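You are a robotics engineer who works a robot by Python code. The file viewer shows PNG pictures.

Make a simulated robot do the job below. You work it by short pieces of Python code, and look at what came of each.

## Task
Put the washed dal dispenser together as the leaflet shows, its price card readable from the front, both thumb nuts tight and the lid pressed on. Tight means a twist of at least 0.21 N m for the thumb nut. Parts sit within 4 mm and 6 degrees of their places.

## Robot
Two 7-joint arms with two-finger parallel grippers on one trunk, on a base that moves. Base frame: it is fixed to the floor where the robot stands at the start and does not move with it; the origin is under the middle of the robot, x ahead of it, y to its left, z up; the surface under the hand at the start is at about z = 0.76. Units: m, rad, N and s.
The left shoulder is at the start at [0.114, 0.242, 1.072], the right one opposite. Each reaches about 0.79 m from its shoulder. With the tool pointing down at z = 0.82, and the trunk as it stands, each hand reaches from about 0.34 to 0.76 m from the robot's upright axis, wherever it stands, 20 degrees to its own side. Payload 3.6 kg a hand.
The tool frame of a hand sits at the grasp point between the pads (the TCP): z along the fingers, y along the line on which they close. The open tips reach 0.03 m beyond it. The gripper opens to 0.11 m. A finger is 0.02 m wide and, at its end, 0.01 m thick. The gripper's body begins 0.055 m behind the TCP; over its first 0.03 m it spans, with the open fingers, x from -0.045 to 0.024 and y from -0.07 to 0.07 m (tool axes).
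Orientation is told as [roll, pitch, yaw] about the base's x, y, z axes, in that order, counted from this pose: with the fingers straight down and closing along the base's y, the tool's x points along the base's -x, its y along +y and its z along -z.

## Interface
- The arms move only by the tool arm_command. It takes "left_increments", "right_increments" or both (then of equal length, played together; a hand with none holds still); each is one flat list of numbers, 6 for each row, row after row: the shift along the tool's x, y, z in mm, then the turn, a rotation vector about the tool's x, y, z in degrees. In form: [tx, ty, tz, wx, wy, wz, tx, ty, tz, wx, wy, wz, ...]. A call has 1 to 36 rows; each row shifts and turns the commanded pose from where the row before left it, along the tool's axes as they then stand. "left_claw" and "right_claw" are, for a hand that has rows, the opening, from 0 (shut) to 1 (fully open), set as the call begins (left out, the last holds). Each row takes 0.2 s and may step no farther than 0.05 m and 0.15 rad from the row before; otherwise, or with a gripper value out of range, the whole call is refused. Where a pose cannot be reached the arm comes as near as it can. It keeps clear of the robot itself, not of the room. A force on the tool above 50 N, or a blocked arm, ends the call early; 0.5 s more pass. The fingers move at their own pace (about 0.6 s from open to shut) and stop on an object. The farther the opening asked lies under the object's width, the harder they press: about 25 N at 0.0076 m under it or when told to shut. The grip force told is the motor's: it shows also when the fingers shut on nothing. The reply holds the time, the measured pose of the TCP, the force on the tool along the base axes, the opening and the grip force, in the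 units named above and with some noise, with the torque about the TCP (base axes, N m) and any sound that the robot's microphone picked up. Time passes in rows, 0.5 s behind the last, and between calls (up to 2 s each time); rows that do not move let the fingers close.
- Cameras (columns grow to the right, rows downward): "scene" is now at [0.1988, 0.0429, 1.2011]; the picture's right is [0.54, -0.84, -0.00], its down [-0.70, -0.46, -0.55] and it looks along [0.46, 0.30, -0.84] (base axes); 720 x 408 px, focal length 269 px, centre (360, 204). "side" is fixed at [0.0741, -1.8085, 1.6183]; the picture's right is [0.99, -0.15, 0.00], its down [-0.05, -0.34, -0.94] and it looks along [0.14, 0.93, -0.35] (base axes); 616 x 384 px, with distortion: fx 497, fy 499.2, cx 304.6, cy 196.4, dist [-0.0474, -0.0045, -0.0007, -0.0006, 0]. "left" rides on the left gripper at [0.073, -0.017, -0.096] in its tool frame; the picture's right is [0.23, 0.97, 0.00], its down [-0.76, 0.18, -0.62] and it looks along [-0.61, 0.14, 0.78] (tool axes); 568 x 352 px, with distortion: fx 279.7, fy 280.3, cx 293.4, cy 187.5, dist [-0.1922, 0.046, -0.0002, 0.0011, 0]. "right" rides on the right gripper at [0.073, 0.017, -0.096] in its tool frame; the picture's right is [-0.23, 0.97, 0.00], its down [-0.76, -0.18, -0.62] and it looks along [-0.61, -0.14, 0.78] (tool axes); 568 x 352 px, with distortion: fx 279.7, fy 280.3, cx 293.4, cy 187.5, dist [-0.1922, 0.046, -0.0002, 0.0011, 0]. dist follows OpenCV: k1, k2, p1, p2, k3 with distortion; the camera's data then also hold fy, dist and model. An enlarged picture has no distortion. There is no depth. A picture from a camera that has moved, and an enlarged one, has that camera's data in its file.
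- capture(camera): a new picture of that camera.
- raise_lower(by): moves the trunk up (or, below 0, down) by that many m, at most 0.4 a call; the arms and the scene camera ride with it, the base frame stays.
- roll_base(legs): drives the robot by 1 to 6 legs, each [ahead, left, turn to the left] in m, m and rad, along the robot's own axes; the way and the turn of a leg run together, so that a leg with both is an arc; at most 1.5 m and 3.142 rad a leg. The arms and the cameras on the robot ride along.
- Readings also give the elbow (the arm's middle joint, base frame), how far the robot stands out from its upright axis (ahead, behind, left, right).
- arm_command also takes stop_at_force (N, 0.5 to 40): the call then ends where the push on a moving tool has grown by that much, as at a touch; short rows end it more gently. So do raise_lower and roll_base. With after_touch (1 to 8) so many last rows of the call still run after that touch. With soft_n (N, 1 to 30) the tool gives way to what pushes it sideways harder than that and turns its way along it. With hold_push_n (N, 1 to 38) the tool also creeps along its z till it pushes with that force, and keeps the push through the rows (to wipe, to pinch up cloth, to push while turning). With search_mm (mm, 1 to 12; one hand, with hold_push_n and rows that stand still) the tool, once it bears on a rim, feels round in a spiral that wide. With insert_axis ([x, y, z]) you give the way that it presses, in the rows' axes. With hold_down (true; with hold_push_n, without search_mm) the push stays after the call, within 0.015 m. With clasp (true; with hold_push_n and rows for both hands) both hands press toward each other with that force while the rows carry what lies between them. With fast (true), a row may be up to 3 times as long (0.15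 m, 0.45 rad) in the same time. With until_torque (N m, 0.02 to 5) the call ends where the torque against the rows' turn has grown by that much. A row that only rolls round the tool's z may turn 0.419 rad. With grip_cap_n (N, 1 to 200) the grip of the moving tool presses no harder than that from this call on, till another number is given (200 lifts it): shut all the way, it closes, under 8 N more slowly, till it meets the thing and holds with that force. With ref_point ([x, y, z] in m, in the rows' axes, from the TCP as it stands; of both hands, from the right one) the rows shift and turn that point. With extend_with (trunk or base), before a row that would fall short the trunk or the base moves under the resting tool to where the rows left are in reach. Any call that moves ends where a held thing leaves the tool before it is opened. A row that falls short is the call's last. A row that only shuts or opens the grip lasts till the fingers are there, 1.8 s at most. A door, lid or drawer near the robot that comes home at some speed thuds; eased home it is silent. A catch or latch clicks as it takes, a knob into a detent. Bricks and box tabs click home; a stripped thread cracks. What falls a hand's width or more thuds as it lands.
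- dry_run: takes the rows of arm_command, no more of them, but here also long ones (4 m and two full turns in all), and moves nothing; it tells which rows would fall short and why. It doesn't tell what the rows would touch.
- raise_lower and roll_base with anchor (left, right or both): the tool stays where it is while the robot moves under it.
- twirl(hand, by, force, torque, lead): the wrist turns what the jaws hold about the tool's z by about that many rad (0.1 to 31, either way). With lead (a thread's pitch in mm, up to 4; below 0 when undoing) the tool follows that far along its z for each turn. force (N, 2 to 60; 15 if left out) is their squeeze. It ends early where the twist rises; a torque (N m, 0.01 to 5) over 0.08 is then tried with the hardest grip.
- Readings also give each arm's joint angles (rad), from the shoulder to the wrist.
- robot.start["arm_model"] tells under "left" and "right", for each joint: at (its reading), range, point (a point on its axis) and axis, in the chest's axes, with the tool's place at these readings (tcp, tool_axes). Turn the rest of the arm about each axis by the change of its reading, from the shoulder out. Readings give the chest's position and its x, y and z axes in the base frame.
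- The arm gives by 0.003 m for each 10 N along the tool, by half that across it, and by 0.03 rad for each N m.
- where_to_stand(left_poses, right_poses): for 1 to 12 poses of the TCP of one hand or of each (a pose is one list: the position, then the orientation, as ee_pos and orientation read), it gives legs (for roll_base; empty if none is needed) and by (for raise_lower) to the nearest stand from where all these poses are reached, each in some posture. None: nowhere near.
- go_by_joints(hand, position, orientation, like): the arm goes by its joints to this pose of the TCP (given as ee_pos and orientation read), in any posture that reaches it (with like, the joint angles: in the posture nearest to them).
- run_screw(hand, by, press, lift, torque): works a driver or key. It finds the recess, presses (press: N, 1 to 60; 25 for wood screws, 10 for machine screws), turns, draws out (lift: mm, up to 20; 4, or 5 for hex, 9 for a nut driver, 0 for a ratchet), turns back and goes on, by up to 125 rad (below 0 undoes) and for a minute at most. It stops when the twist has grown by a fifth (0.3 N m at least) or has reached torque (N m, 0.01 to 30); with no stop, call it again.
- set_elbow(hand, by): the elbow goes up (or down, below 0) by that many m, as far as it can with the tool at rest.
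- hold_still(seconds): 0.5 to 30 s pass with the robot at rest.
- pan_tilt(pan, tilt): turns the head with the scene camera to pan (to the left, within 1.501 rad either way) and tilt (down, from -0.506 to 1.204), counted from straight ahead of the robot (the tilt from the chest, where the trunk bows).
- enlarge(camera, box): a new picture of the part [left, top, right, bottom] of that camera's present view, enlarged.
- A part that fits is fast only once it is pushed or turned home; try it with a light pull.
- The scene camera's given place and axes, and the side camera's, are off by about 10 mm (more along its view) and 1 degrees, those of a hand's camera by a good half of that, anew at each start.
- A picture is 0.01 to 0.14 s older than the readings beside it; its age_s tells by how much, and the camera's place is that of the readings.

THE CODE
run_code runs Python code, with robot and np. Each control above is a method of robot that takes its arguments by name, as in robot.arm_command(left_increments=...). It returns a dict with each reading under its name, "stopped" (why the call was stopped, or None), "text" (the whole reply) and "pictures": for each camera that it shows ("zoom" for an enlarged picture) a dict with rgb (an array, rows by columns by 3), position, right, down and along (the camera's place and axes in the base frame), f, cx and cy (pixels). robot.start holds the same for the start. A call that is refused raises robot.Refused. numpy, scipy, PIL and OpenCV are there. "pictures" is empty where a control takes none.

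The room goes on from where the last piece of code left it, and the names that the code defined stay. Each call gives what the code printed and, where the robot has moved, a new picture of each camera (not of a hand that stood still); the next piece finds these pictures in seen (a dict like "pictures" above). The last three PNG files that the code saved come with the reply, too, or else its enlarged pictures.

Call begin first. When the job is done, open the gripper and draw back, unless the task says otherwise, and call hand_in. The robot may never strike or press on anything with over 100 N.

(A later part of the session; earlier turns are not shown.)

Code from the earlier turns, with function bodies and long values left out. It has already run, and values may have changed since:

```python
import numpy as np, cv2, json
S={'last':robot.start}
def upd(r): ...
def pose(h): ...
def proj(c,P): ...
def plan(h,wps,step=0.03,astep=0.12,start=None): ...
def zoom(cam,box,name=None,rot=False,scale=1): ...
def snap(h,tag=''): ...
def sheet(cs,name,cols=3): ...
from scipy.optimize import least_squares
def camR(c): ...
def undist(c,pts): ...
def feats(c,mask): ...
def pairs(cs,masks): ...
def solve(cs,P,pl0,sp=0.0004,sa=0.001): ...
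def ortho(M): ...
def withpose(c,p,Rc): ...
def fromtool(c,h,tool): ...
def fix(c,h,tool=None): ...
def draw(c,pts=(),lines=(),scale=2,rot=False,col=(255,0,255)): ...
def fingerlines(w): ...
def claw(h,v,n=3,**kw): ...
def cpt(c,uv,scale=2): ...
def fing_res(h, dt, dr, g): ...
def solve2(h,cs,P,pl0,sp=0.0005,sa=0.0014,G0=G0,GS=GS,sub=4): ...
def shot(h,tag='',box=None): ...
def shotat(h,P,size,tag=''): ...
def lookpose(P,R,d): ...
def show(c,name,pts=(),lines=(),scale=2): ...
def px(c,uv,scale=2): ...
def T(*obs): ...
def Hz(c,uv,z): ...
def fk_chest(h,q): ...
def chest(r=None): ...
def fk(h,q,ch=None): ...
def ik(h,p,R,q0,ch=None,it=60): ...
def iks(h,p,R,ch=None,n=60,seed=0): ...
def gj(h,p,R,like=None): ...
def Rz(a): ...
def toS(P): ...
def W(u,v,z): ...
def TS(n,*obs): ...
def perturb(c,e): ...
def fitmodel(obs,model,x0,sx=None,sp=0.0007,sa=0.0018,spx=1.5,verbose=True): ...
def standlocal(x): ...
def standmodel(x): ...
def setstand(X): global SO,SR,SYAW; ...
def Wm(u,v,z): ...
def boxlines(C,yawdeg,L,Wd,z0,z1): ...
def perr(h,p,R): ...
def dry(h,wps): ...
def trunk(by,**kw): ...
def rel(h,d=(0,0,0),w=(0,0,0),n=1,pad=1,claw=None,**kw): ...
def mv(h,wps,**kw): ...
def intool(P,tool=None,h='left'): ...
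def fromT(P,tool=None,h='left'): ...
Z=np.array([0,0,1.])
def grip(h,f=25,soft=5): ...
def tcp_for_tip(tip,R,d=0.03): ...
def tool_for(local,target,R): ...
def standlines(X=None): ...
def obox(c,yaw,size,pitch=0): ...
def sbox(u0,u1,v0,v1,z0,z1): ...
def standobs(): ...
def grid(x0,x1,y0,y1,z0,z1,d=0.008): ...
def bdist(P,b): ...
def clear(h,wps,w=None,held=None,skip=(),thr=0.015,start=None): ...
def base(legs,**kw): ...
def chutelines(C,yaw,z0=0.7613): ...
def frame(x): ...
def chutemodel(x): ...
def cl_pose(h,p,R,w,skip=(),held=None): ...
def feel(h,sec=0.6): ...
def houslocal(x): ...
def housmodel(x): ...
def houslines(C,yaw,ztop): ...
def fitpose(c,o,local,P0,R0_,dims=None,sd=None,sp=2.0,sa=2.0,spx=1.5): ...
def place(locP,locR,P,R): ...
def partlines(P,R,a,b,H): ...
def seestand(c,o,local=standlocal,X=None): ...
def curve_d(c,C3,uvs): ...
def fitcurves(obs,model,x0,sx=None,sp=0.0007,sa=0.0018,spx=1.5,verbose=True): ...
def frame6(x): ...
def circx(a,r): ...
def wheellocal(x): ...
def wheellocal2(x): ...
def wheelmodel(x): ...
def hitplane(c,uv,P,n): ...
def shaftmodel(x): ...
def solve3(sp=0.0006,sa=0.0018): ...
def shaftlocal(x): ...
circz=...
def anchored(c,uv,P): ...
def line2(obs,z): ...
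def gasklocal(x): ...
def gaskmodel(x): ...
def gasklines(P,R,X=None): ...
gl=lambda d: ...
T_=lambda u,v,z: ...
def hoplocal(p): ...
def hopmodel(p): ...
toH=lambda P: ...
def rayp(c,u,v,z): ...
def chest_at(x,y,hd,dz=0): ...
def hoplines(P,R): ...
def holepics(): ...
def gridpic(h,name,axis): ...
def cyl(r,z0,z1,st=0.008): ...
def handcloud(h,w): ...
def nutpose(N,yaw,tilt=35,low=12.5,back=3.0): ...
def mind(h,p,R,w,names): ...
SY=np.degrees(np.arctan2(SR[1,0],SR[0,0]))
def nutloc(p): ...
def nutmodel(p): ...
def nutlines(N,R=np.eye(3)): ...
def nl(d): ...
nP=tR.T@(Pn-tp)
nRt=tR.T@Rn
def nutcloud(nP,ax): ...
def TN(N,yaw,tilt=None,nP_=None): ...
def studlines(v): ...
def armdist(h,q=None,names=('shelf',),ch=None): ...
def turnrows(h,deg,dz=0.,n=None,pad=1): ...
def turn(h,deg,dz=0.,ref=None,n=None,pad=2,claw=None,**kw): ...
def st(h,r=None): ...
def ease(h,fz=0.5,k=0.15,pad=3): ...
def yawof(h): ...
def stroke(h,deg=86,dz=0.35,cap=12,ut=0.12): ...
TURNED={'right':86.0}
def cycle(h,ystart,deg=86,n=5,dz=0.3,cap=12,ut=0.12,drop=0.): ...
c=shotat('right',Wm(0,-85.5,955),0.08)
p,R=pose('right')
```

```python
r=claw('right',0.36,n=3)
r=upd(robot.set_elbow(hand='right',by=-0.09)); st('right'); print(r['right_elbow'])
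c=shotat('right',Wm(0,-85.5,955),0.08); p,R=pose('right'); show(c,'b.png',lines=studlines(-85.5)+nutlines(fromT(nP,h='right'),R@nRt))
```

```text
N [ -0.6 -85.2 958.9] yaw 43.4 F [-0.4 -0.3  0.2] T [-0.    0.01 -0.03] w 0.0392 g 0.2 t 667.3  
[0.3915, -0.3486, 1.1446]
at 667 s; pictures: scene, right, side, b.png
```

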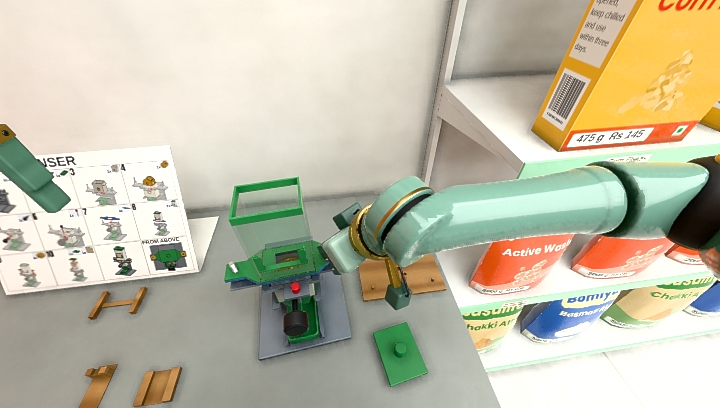

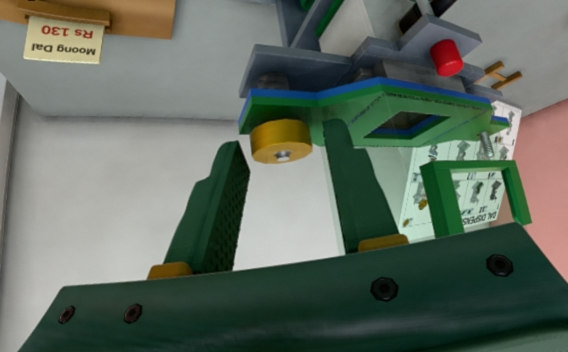

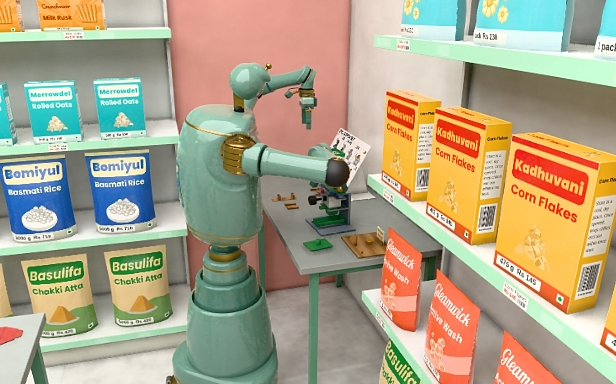

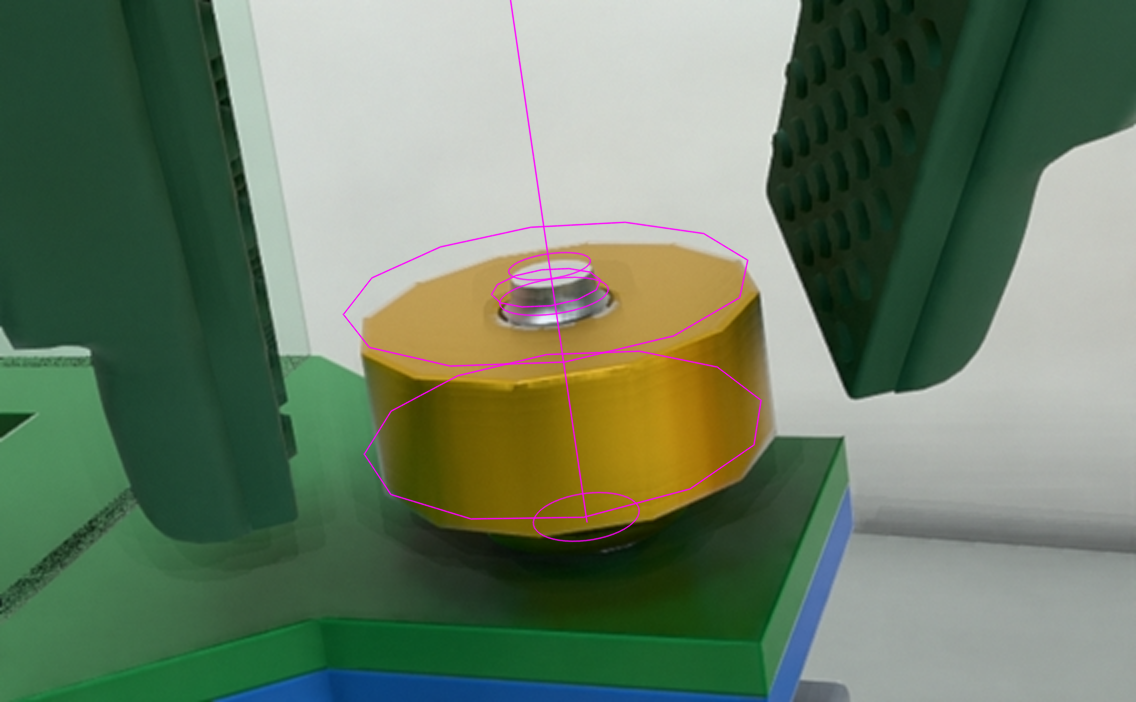

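```python
r=rel('right',0.6*np.array([0.69,-0.73,0])-1.6*Z,n=1,pad=1,stop_at_force=4)
r=cycle('right',121,deg=78,n=5,drop=0.0,ut=0.12); print(TURNED)
c=shotat('right',Wm(0,-85.5,955),0.08); p,R=pose('right'); show(c,'a.png',lines=studlines(-85.5)+nutlines(fromT(nP,h='right'),R@nRt))
```

```text
arm {'shelf': 62, 'leaflet': 409, 'hopper': 56} [0.3977, -0.3194, 1.1242]
N [  0.7 -84.6 958.6] yaw 121.0 F [1.9 0.2 1.6] T [-0.04  0.01  0.02] w 0.0291 g 12.3 t 672.8  
N [ -0.1 -86.1 957.1] yaw 42.8 F [-1.1  1.1  0.7] T [-0.02  0.05  0.01] w 0.0285 g 11.0 t 677.2  
   turned 78.2 [-2.32, 1.0, 0.1]
   arm {'shelf': 63, 'leaflet': 409, 'hopper': 55} [0.4008, -0.3192, 1.1304]
N [  0.4 -86.4 957.9] yaw 121.4 F [ 2.6  3.  -0.1] T [-0.04  0.01  0.04] w 0.0295 g 12.5 t 682.2  
N [ -0.4 -85.4 957.1] yaw 43.5 F [-1.7  0.1  0.3] T [-0.06  0.02  0.03] w 0.0295 g 12.0 t 686.2  
   turned 77.8 [-2.19, -1.16, -0.2]
   arm {'shelf': 63, 'leaflet': 409, 'hopper': 55} [0.3983, -0.3199, 1.1387]
N [ -0.4 -84.7 958.1] yaw 120.6 F [-1.2  3.   1.6] T [ 0.02  0.   -0.02] w 0.0292 g 11.9 t 691.4  
N [  0.7 -85.1 957.6] yaw 43.1 F [-3.2 -1.2  0.1] T [-0.03 -0.01 -0.01] w 0.0274 g 11.3 t 695.4  
   turned 77.5 [-1.84, -1.92, 0.29]
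   arm {'shelf': 62, 'leaflet': 408, 'hopper': 54} [0.4014, -0.3253, 1.1466]
N [  0.5 -85.8 958.2] yaw 121.1 F [-0.9 -0.8  2.4] T [-0.02 -0.06 -0.07] w 0.0288 g 11.8 t 700.3  
N [ -1.4 -85.9 957.3] yaw 42.9 F [-2.7  0.9  0. ] T [-0.1  -0.01  0.03] w 0.0274 g 11.1 t 704.3  
   turned 78.2 [-3.08, 0.06, 0.12]
   arm {'shelf': 61, 'leaflet': 410, 'hopper': 56} [0.3997, -0.3234, 1.1517]
N [  0.5 -87.  956.6] yaw 120.9 F [ 2.2 -1.8  1.9] T [ 0.02 -0.05  0.  ] w 0.0291 g 12.4 t 709.5  
N [ -0.8 -85.1 957. ] yaw 43.2 F [1.1 2.7 0.4] T [-0.02 -0.   -0.04] w 0.0274 g 11.3 t 713.5  
   turned 77.7 [0.59, 1.55, 0.07]
{'right': 1303.8217935505645}
at 714 s; pictures: scene, right, side, a.png
```

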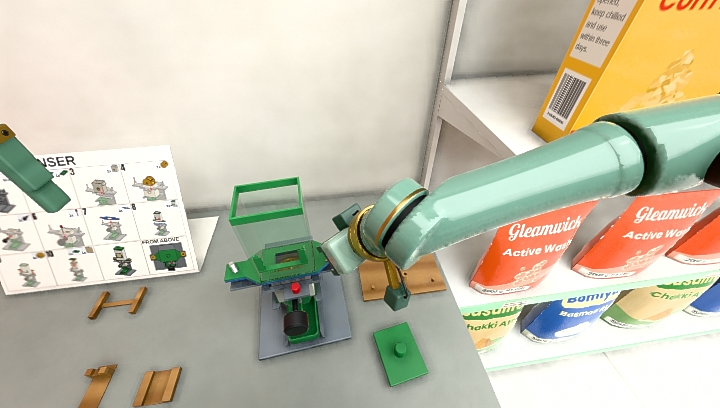

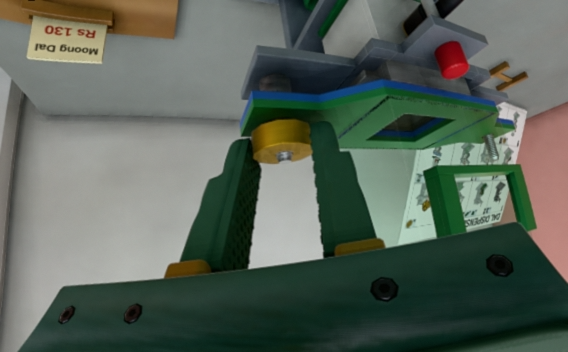

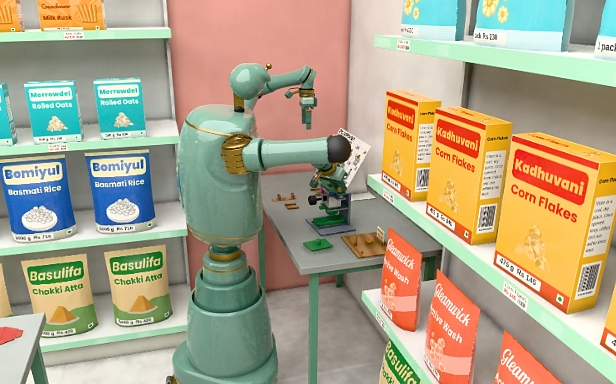

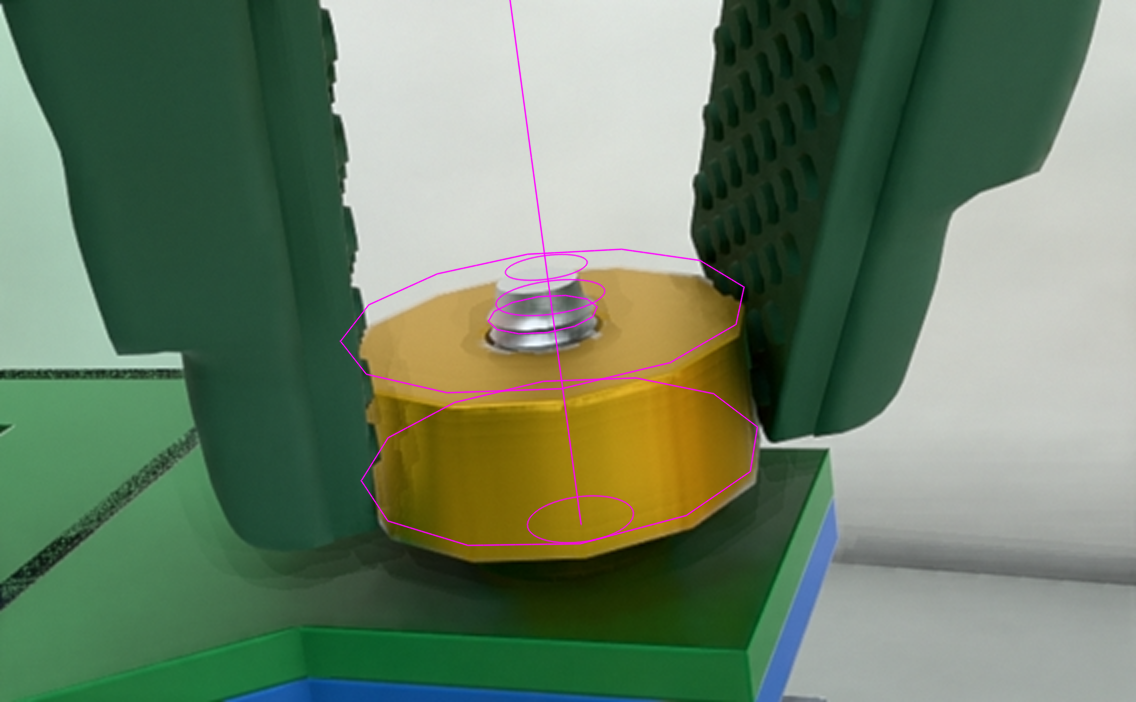

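```python
r=cycle('right',121,deg=78,n=3,drop=0.7,ut=0.12); print(TURNED)
c=shotat('right',Wm(0,-85.5,955),0.08); p,R=pose('right'); show(c,'a.png',lines=studlines(-85.5)+nutlines(fromT(nP,h='right'),R@nRt))
```

```text
arm {'shelf': 60, 'leaflet': 410, 'hopper': 56} [0.4026, -0.3247, 1.1584]
N [  1.3 -86.2 957.3] yaw 121.0 F [ 1.4 -0.7  1.7] T [-0.   -0.03  0.02] w 0.029 g 12.6 t 718.3  
N [ -0.2 -85.5 957.6] yaw 43.2 F [-1.4  0.   1.2] T [-0.05  0.   -0.02] w 0.0285 g 10.8 t 722.3  
   turned 77.8 [-0.91, 0.06, 0.58]
   arm {'shelf': 61, 'leaflet': 409, 'hopper': 55} [0.4015, -0.3239, 1.1654]
N [  0.4 -86.  957.5] yaw 121.0 F [ 1.3 -0.4  2.4] T [-0.05 -0.    0.04] w 0.0294 g 11.8 t 727.4  
N [ -0.  -85.9 956.7] yaw 43.2 F [-1.7 -0.8 -0.3] T [-0.02 -0.04  0.05] w 0.0281 g 11.5 t 731.5 STOP stopped in row 18 (right hand): the torque grew by the amount asked; the commanded pose is 
   turned 77.8 [-1.0, -1.29, -0.05]
{'right': 1459.32253914907}
at 732 s; pictures: scene, side, a.png
```

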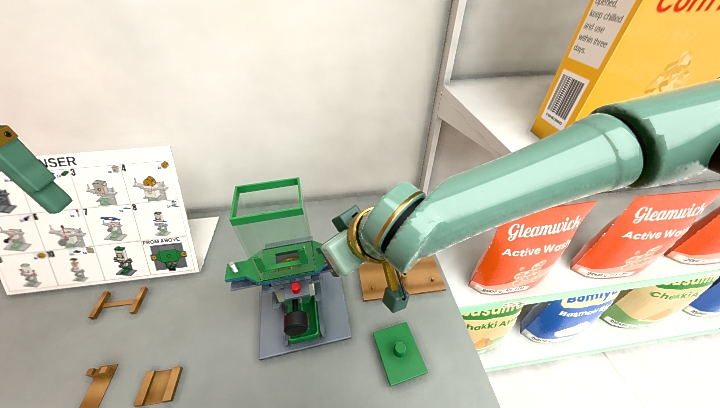

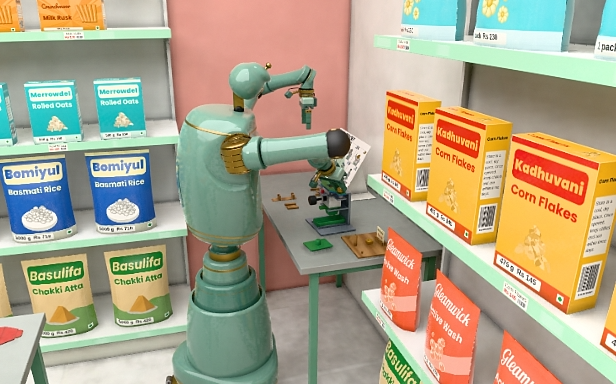

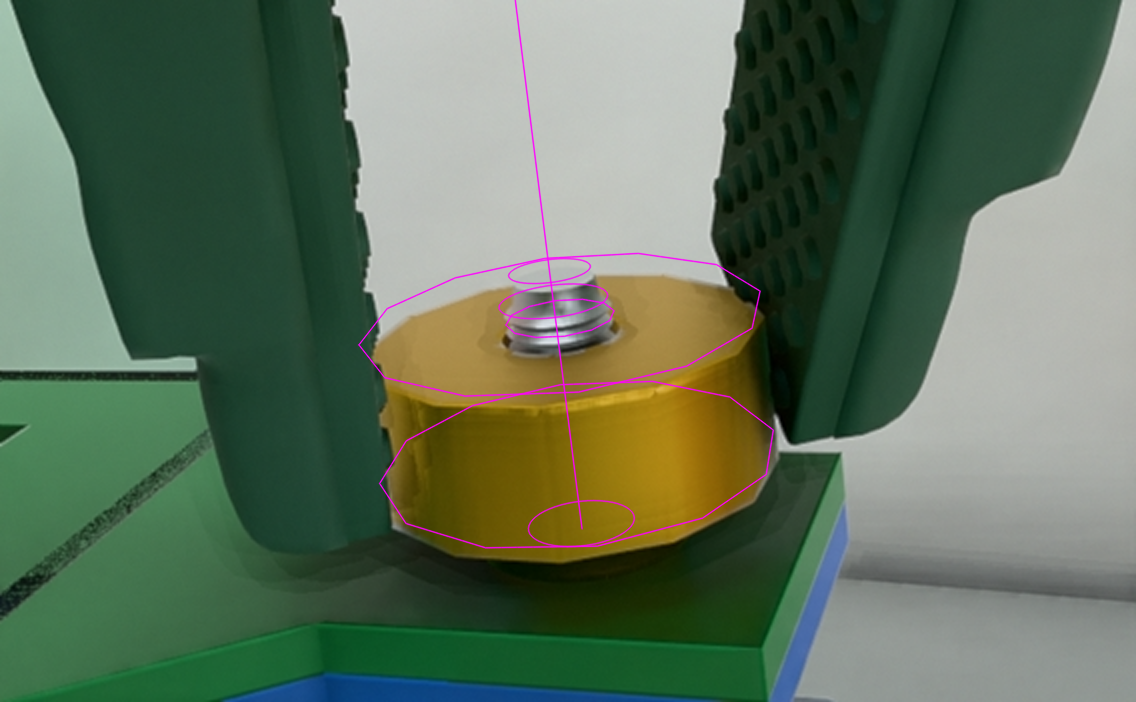

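```python
def twist(h,n=4):
    out=[];Fs=[]
    for i in range(n):
        r=upd(robot.hold_still(seconds=0.5)); p,R=pose(h); F=np.array(r.get(h+'_mean force',r[h+'_force'])); N=R@nP
        out.append((np.array(r[h+'_torque'])+np.cross(-N,F))[2]); Fs.append(F)
    return float(np.mean(out)),np.round(np.mean(Fs,0),1)
r=claw('right',0.345,n=2)
r=turn('right',112-yawof('right'),0.8,pad=2,stop_at_force=5); st('right')
print('free',twist('right'))
r=claw('right',0,n=3,grip_cap_n=12); r=claw('right',0,n=4,grip_cap_n=200); st('right'); print('gripped',twist('right'))
y0=yawof('right')
for i in range(10):
    r=turn('right',-4,0.0,n=3,pad=2,stop_at_force=10,until_torque=0.3); tw,F=twist('right',3)
    print(round(y0-yawof('right'),1),'twist',round(tw,3),F,r['right_grip_width'],r['right_grasp_force'],r['stopped'])
    if tw>0.3 or r['stopped']: break
c=shotat('right',Wm(0,-85.5,955),0.08); p,R=pose('right'); show(c,'a.png',lines=studlines(-85.5)+nutlines(fromT(nP,h='right'),R@nRt))
```

```text
N [ -0.7 -85.6 957.1] yaw 112.0 F [-0.9  0.4  1.1] T [-0.03 -0.02 -0.  ] w 0.0384 g 0.1 t 735.9  
free (-0.002523698586240945, array([-0. ,  0. ,  0.1]))
N [  0.7 -84.8 957.5] yaw 111.9 F [ 3.5 -0.5  1.5] T [-0.05  0.23 -0.01] w 0.0292 g 24.3 t 740.2  
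gripped (0.004198969793855719, array([2.5, 0.3, 2. ]))
3.8 twist 0.021 [2.9 3.3 0.1] 0.0288 23.4 None
7.8 twist -0.041 [-1.6 -1.2  0.1] 0.0287 22.6 None
12.1 twist -0.057 [ 2.1 -1.8 -0.1] 0.028 21.6 None
16.0 twist 0.082 [ 3.5 -0.3 -0.1] 0.0269 24.4 None
19.5 twist 0.06 [ 1.6 -0.8 -0.2] 0.0269 24.7 None
23.7 twist 0.071 [ 2.3 -0.9 -0.2] 0.0269 24.6 None
27.4 twist 0.076 [ 2.5  1.3 -0.1] 0.0269 24.3 None
31.6 twist 0.076 [-0.4  2.  -0.4] 0.0269 24.2 None
35.6 twist 0.048 [-0.4  1.7  0. ] 0.0269 24.3 None
39.8 twist 0.092 [-0.  -0.4  1.9] 0.0269 24.4 None
at 771 s; pictures: scene, right, side, a.png
```

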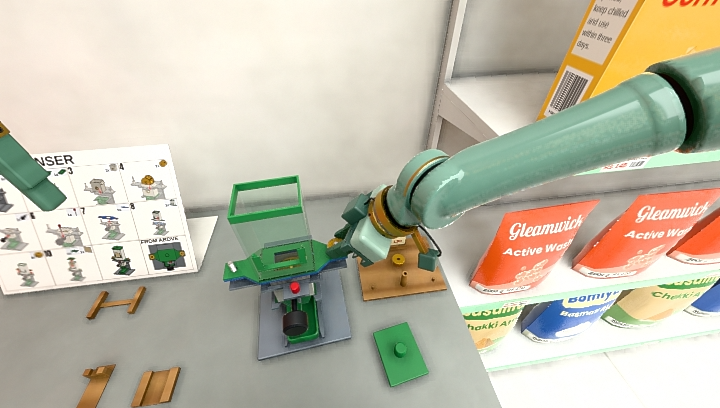

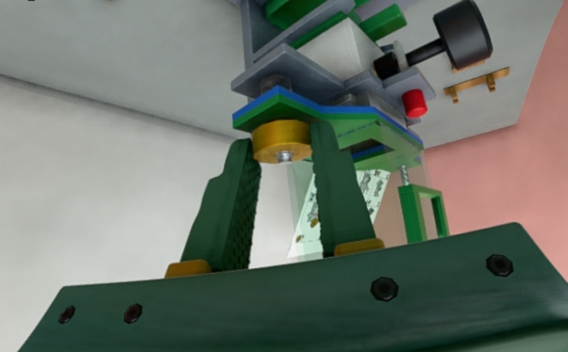

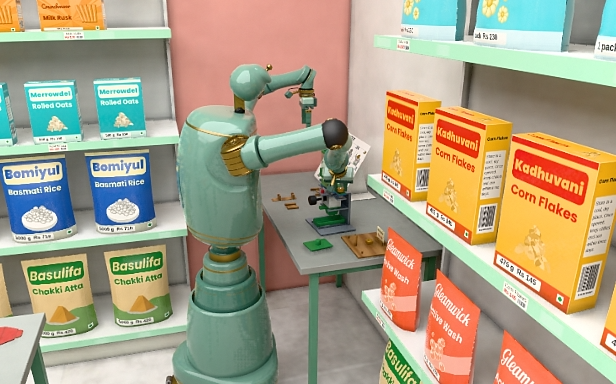

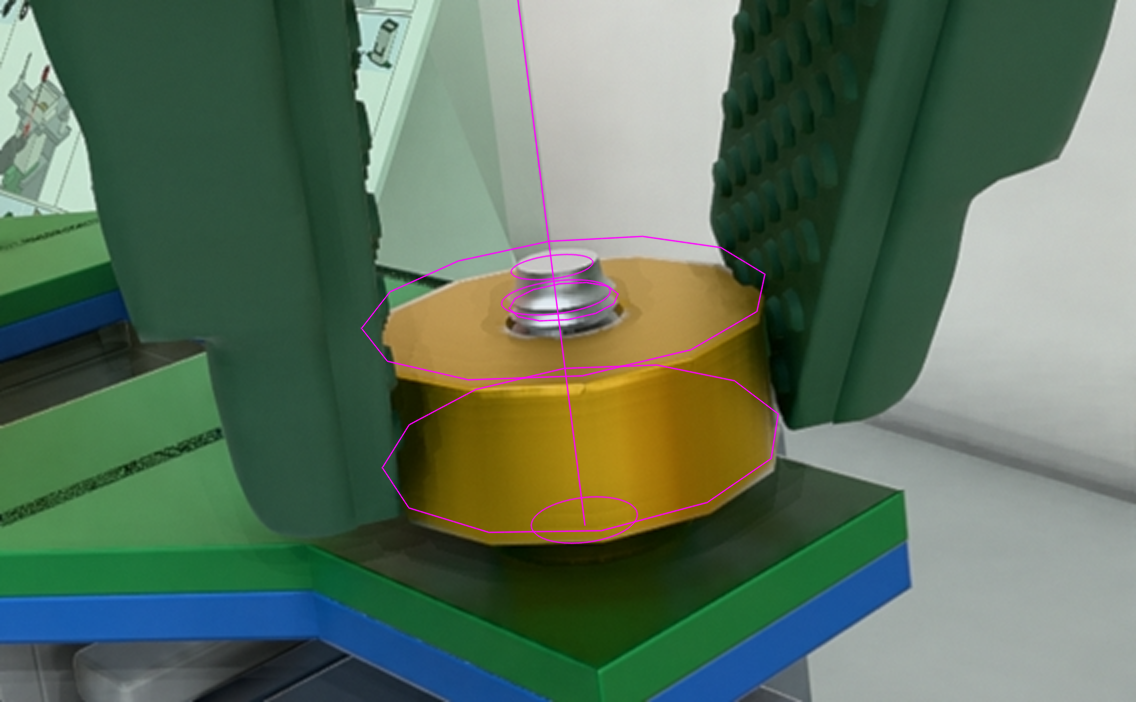

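```python
print(armdist('right'),S['last']['right_elbow'])
def tighten(h,total,step=7,goal=0.33):
    y0=yawof(h); tw=0
    for i in range(int(round(total/step))):
        r=turn(h,-step,0.02,n=3,pad=2,stop_at_force=10,until_torque=0.3); tw,F=twist(h,2)
        print(round(y0-yawof(h),1),'twist',round(tw,3),F,r[h+'_grip_width'],r[h+'_grasp_force'],r['stopped'])
        if tw>goal or r['stopped']: break
    return tw
tw=tighten('right',28)
print(yawof('right'),armdist('right'),S['last']['right_elbow'])
```

```text
{'shelf': 118} [0.3856, -0.3362, 1.2655]
7.0 twist 0.086 [ 2.5 -0.1  2.3] 0.0269 24.9 None
14.0 twist 0.113 [ 0.1 -0.7  1.7] 0.0269 24.3 None
20.7 twist 0.111 [-0.5 -0.7  1.6] 0.0269 25.1 None
27.6 twist 0.099 [-0.6 -0.8  1.5] 0.0269 24.8 None
44.46152490215189 {'shelf': 134} [0.3975, -0.3219, 1.2384]
at 781 s; pictures: scene, right, side
```

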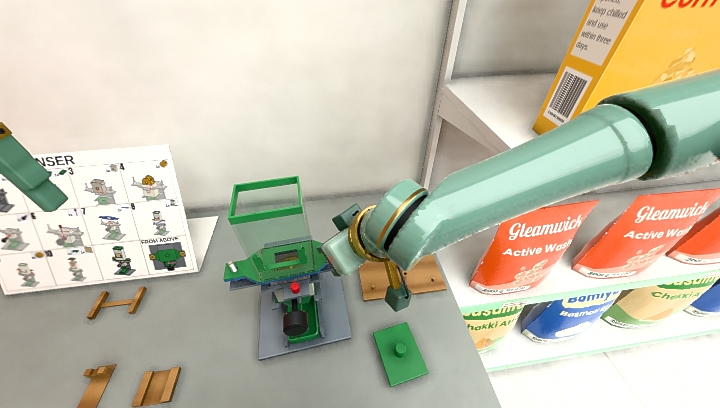

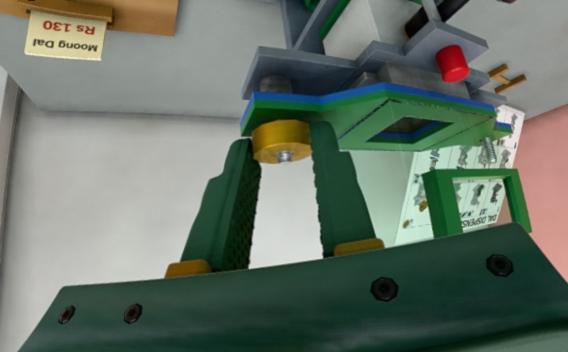

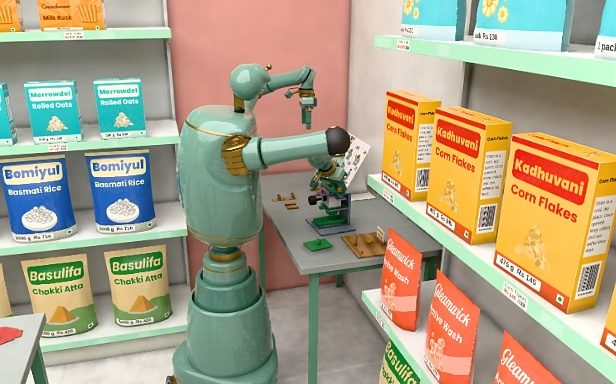

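```python
def regrip(h,deg=60,drop=0.0):
    r=claw(h,0.345,n=3)
    r=turn(h,deg,drop,pad=2,stop_at_force=5)
    if r['stopped']: st(h); return False
    r=claw(h,0,n=3,grip_cap_n=12); r=claw(h,0,n=3,grip_cap_n=200); st(h); return True
for k in range(2):
    if not regrip('right',60,0.5): break
    tw=tighten('right',60,step=10)
    if tw>0.33 or S['last']['stopped']: break
c=shotat('right',Wm(0,-85.5,955),0.08); p,R=pose('right'); show(c,'a.png',lines=studlines(-85.5)+nutlines(fromT(nP,h='right'),R@nRt))
```

```text
N [ -0.1 -84.9 957.7] yaw 104.0 F [ 2.3 -0.1  1.4] T [0.   0.01 0.04] w 0.0287 g 24.5 t 787.1  
10.5 twist -0.145 [-0.   1.3  1.6] 0.0277 21.0 None
19.6 twist 0.097 [-0.1  2.4 -0.1] 0.0275 19.9 None
29.5 twist 0.126 [ 1.4  1.9 -0.1] 0.0277 20.8 None
39.6 twist 0.122 [ 1.7 -1.1 -0.3] 0.0285 23.9 None
50.1 twist 0.11 [ 2.  -0.5 -0.1] 0.0292 24.4 None
60.4 twist -0.028 [-0.9 -0.9 -1.7] 0.029 24.6 None
N [  1.  -86.2 956.5] yaw 103.6 F [ 1.7 -0.8  0.8] T [-0.05 -0.02  0.07] w 0.0289 g 24.4 t 808.2  
9.9 twist 0.099 [1.1 2.2 0.1] 0.0292 24.9 None
19.9 twist -0.036 [ 0.9 -1.7 -1.6] 0.0283 22.6 None
30.0 twist 0.134 [ 0.  -0.8  0.1] 0.0273 24.7 None
39.6 twist 0.123 [-1.2  2.5 -0.2] 0.027 25.1 None
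49.8 twist 0.154 [-0.4 -0.9  1.3] 0.0281 25.3 None
59.7 twist 0.122 [-0.5 -0.2 -0.1] 0.0292 25.1 None
at 824 s; pictures: scene, side, a.png
```

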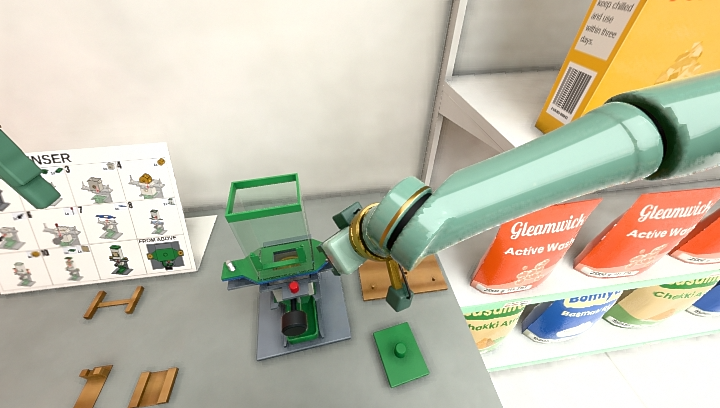

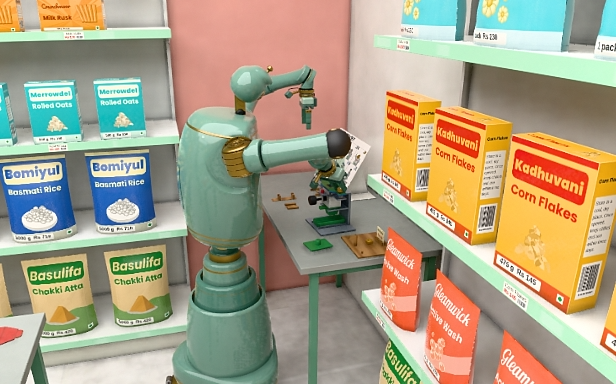

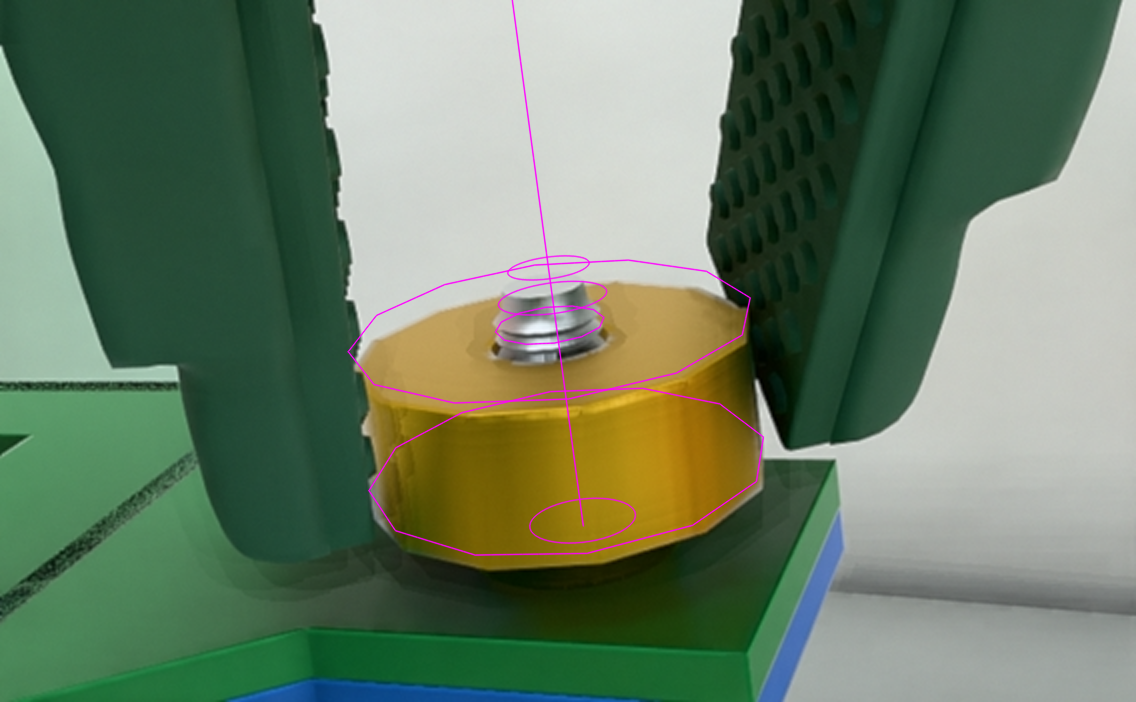

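```python
def nPfor(tilt,low=12.6):
    t=np.radians(tilt); up=np.array([-np.sin(t),0,-np.cos(t)])
    # centre line of the pads through the middle of the nut's body
    mid=np.array([0,0,0.0]); s=(low/1000-0.0055-0.010*np.sin(t))/np.cos(t)
    return np.array([0,0,0.030-s])+0.0055*up
for tilt in(12,15,18,22):
    q=nPfor(tilt)
    print(tilt,q*1000,[(a,)+mind('right',*TN(Wm(0,-85.5,955.3),SY+90+a,tilt,q),0.038,['hopper','holder']) for a in(-45,-35,-25,0,25,35)])
r=claw('right',0.345,n=3); st('right')
n8=shotat('right',Wm(0,-85.5,952),0.06); show(n8,'a.png',lines=studlines(-85.5))
```

```text
12 [-1.1435  0.     19.4871] [(-45, 'body-hopper', -2), (-35, 'body-hopper', 5), (-25, 'body-hopper', 6), (0, 'body-hopper', 12), (25, 'body-hopper', 6), (35, 'body-hopper', 5)]
15 [-1.4235  0.     20.0164] [(-45, 'body-hopper', 1), (-35, 'body-hopper', 9), (-25, 'body-hopper', 10), (0, 'body-hopper', 17), (25, 'body-hopper', 10), (35, 'body-hopper', 9)]
18 [-1.6996  0.     20.553 ] [(-45, 'body-hopper', 6), (-35, 'body-hopper', 13), (-25, 'body-hopper', 15), (0, 'body-hopper', 22), (25, 'body-hopper', 15), (35, 'body-hopper', 13)]
22 [-2.0603  0.     21.2832] [(-45, 'fing-hopper', 11), (-35, 'fing-hopper', 14), (-25, 'fing-hopper', 18), (0, 'body-hopper', 29), (25, 'fing-hopper', 18), (35, 'fing-hopper', 14)]
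N [ -0.8 -85.1 956.4] yaw 43.4 F [-0.8  0.6  0.4] T [ 0.   -0.02  0.02] w 0.0381 g 0.1 t 824.5
at 825 s; pictures: scene, right, side, a.png
```

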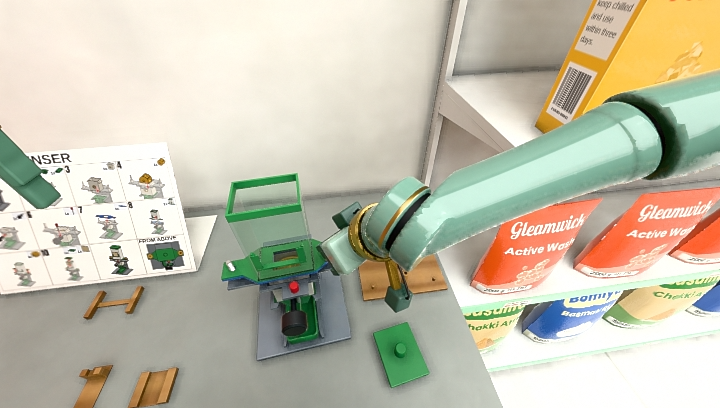

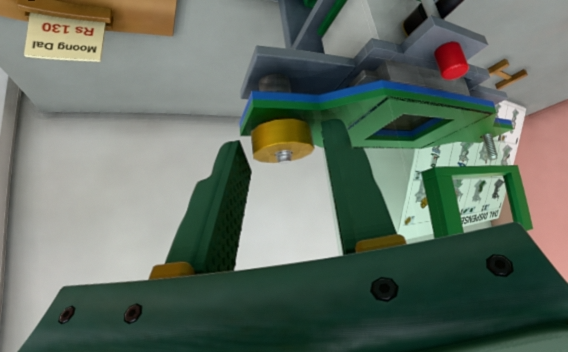

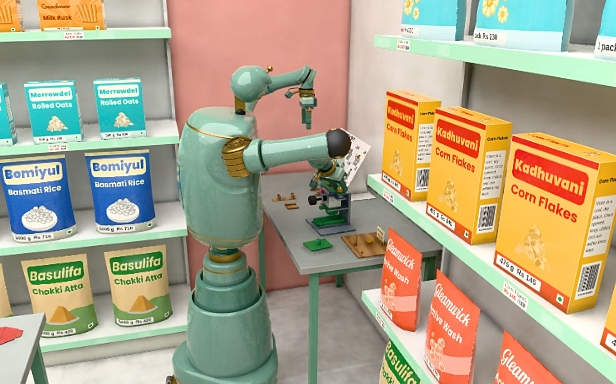

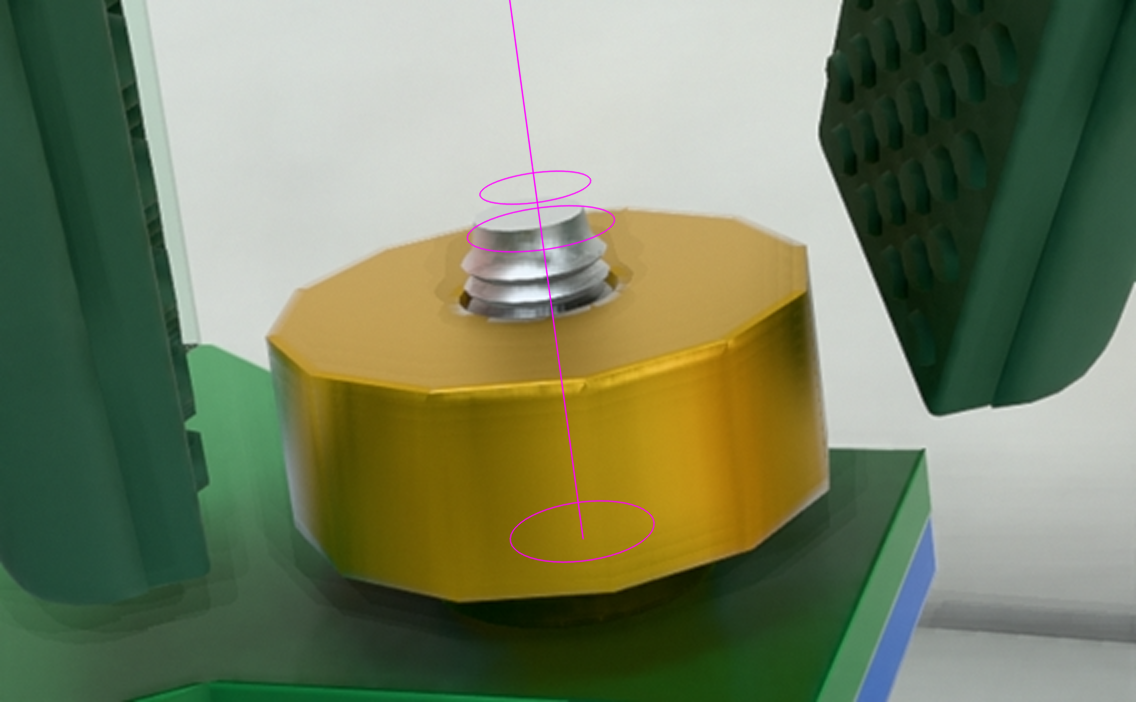

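```python
nP38=nP.copy()
r=turn('right',105.5-yawof('right'),-3,pad=1,stop_at_force=5); st('right')
TILT=16; nP=nPfor(16); NS=Wm(0,-85.5,954.8)
wp=[TN(NS+0.004*Z,105.5)]
print(dry('right',wp)); clear('right',wp,thr=0.02)
r=mv('right',wp,stop_at_force=4); st('right'); print(armdist('right'))
def nutcheck(h,name='a.png',v=None):
    p,R=pose(h); N=p+R@nP; c=shotat(h,N-0.004*Z,0.06); show(c,name,lines=[circz(N,0.0145),circz(N-0.011*Z,0.0145),circz(N,0.0042)]); return c
n9=nutcheck('right')
z1=zoom('scene',[305,215,365,275],'b.png',scale=2)
```

```text
N [ -2.  -85.1 959.8] yaw 105.6 F [-0.   0.3 -0.1] T [-0.04 -0.04  0.04] w 0.0381 g 0.1 t 827.6  
every row is in reach
True
close: {'fing-studR': (8, 0, 0.0), 'fing-gasket': (5, 0, 0.67), 'body-hopper': (17, 0, 1.0)}
right pos [0.5011 0.0254 0.9771] ori [  0.3 -15.8 105.5] F [0.0, -0.3, -0.1] T [-0.02, -0.03, 0.0] w 0.0381 g 0.0
   right joints allow a turn about the tool's z of: [3.665, -3.142] | stops so far: 1 t= 829.4
   err [-1.3 -1.6 -0.7] [-0.25  0.22  0.12] q [2.005, 0.185, -1.96, 1.56, 2.37, -1.203, -0.328]
N [ -1.7 -86.8 958.1] yaw 105.5 F [-0.1 -0.3 -0.1] T [-0.02 -0.03 -0.  ] w 0.0381 g 0.0 t 829.4  
{'shelf': 102}
at 829 s; pictures: scene, right, side, a.png, b.png
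```

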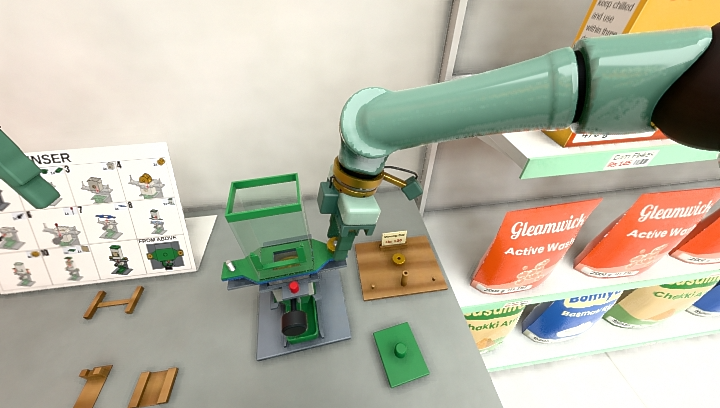

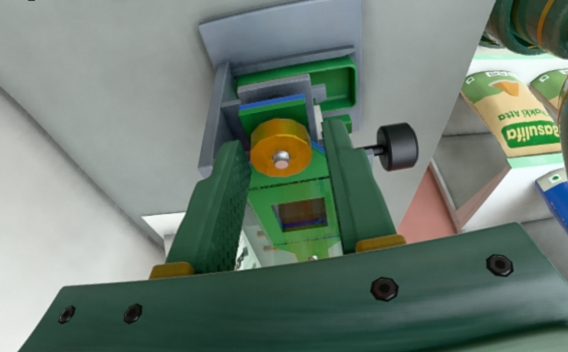

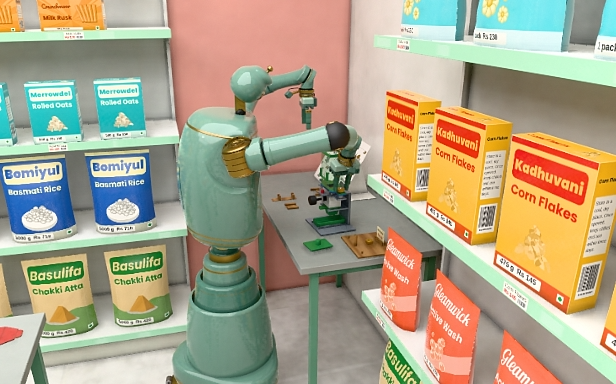

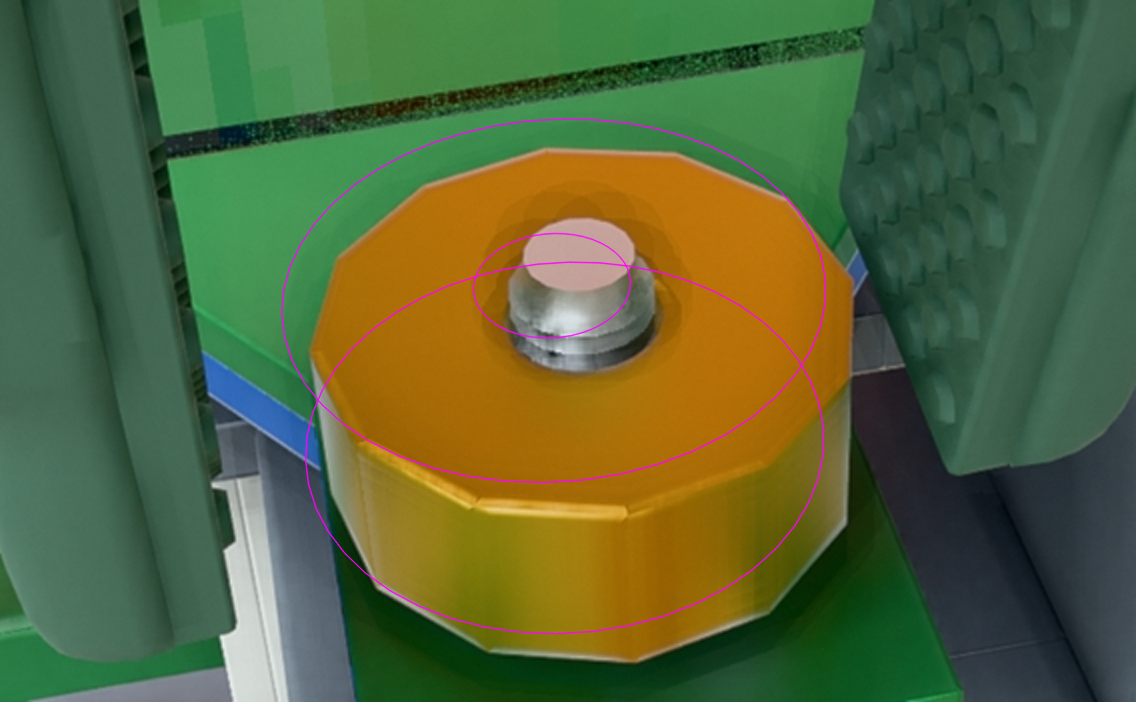

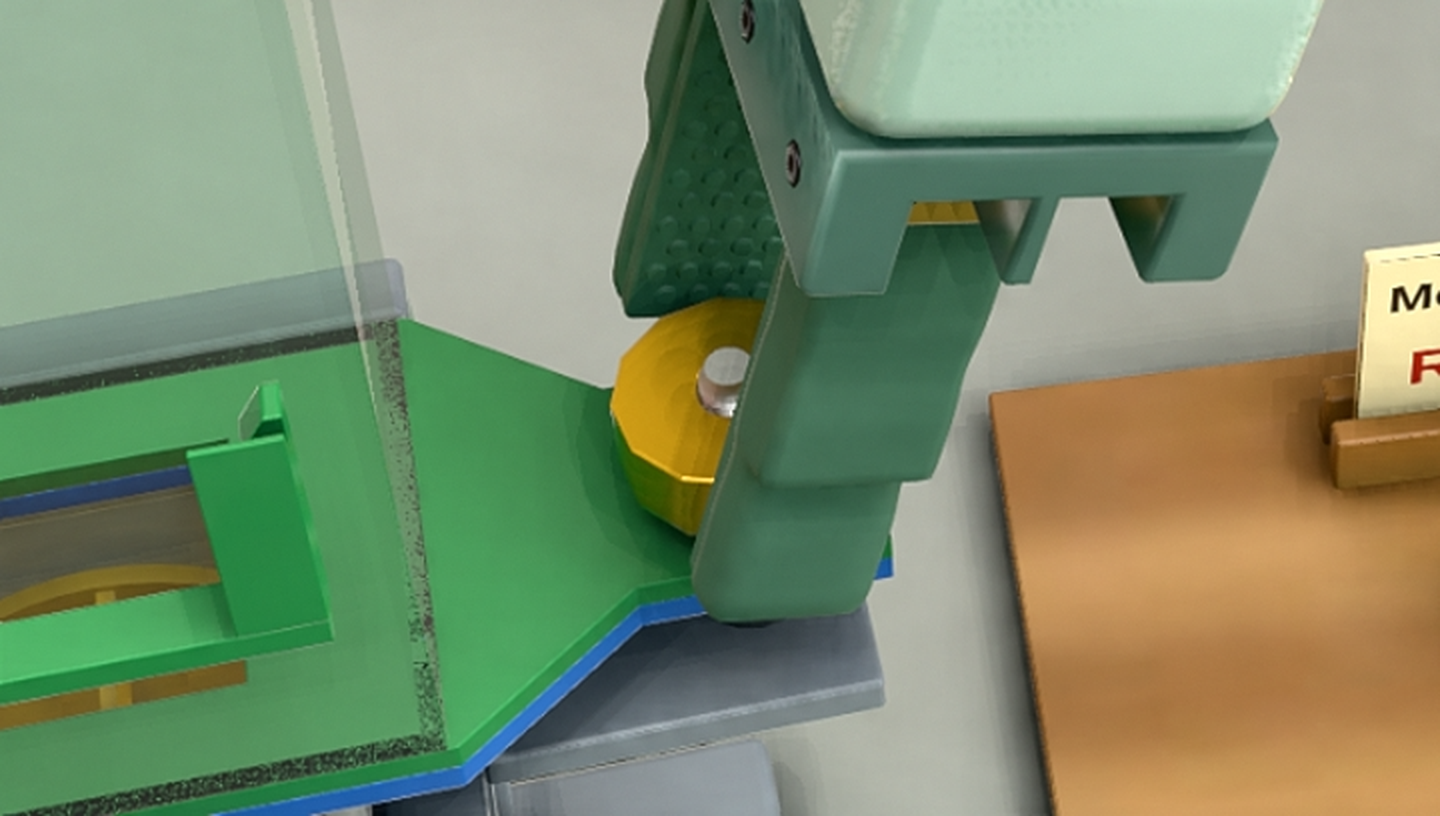

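```python
def fitnut(c,tops,bots,N0,sz=0.8):
    """upright 12-sided nut from clicked corners in any order; gives its top centre and the angle of a corner"""
    def res(x):
        N=N0+x[:3]/1000; out=[]
        for pts,z in((tops,-0.0002),(bots,-0.01094)):
            a=np.radians(x[3]+30*np.arange(12)); V_=proj(c,N+np.c_[0.01484*np.cos(a),0.01484*np.sin(a),0*a+z])
            for uv in pts:
                d=V_-np.array(px(c,uv)); out+=list(d[np.argmin(np.linalg.norm(d,axis=1))])
        return np.r_[out,x[2]/sz]
    s=min((least_squares(res,[0,0,0,a]) for a in(0,8,16,23)),key=lambda s:s.cost)
    N=N0+s.x[:3]/1000; tp,tR=c['tool']
    print('nut',np.round(toS(N)*1000,1),'corner angle',round(s.x[3]%30,1),'rms',round(float(np.sqrt(np.mean(s.fun**2))*2),1),'off from hand (mm, world)',np.round((N-(tp+tR@nP))*1000,2))
    return N,s.x[3]%30,(N-(tp+tR@nP))*1000
N_,ang,off=fitnut(n9,[(311,352),(360,440),(472,509),(627,519),(768,468),(850,380),(853,282),(788,199),(677,153),(545,149),(423,185),(337,258)],[(377,587),(488,652),(636,661),(769,611),(846,524)],NS)
r=rel('right',off,n=3,pad=2,stop_at_force=3); st('right')
n9=nutcheck('right')
```

```text
nut [ -0.2 -87.  955.8] corner angle 9.4 rms 1.4 off from hand (mm, world) [ 1.58  0.11 -2.25]
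N [  1.3 -86.9 956.2] yaw 105.5 F [-0.4 -0.4  0.1] T [ 0.01 -0.02  0.01] w 0.0381 g 0.0 t 830.5
at 831 s; pictures: scene, side, a.png
```

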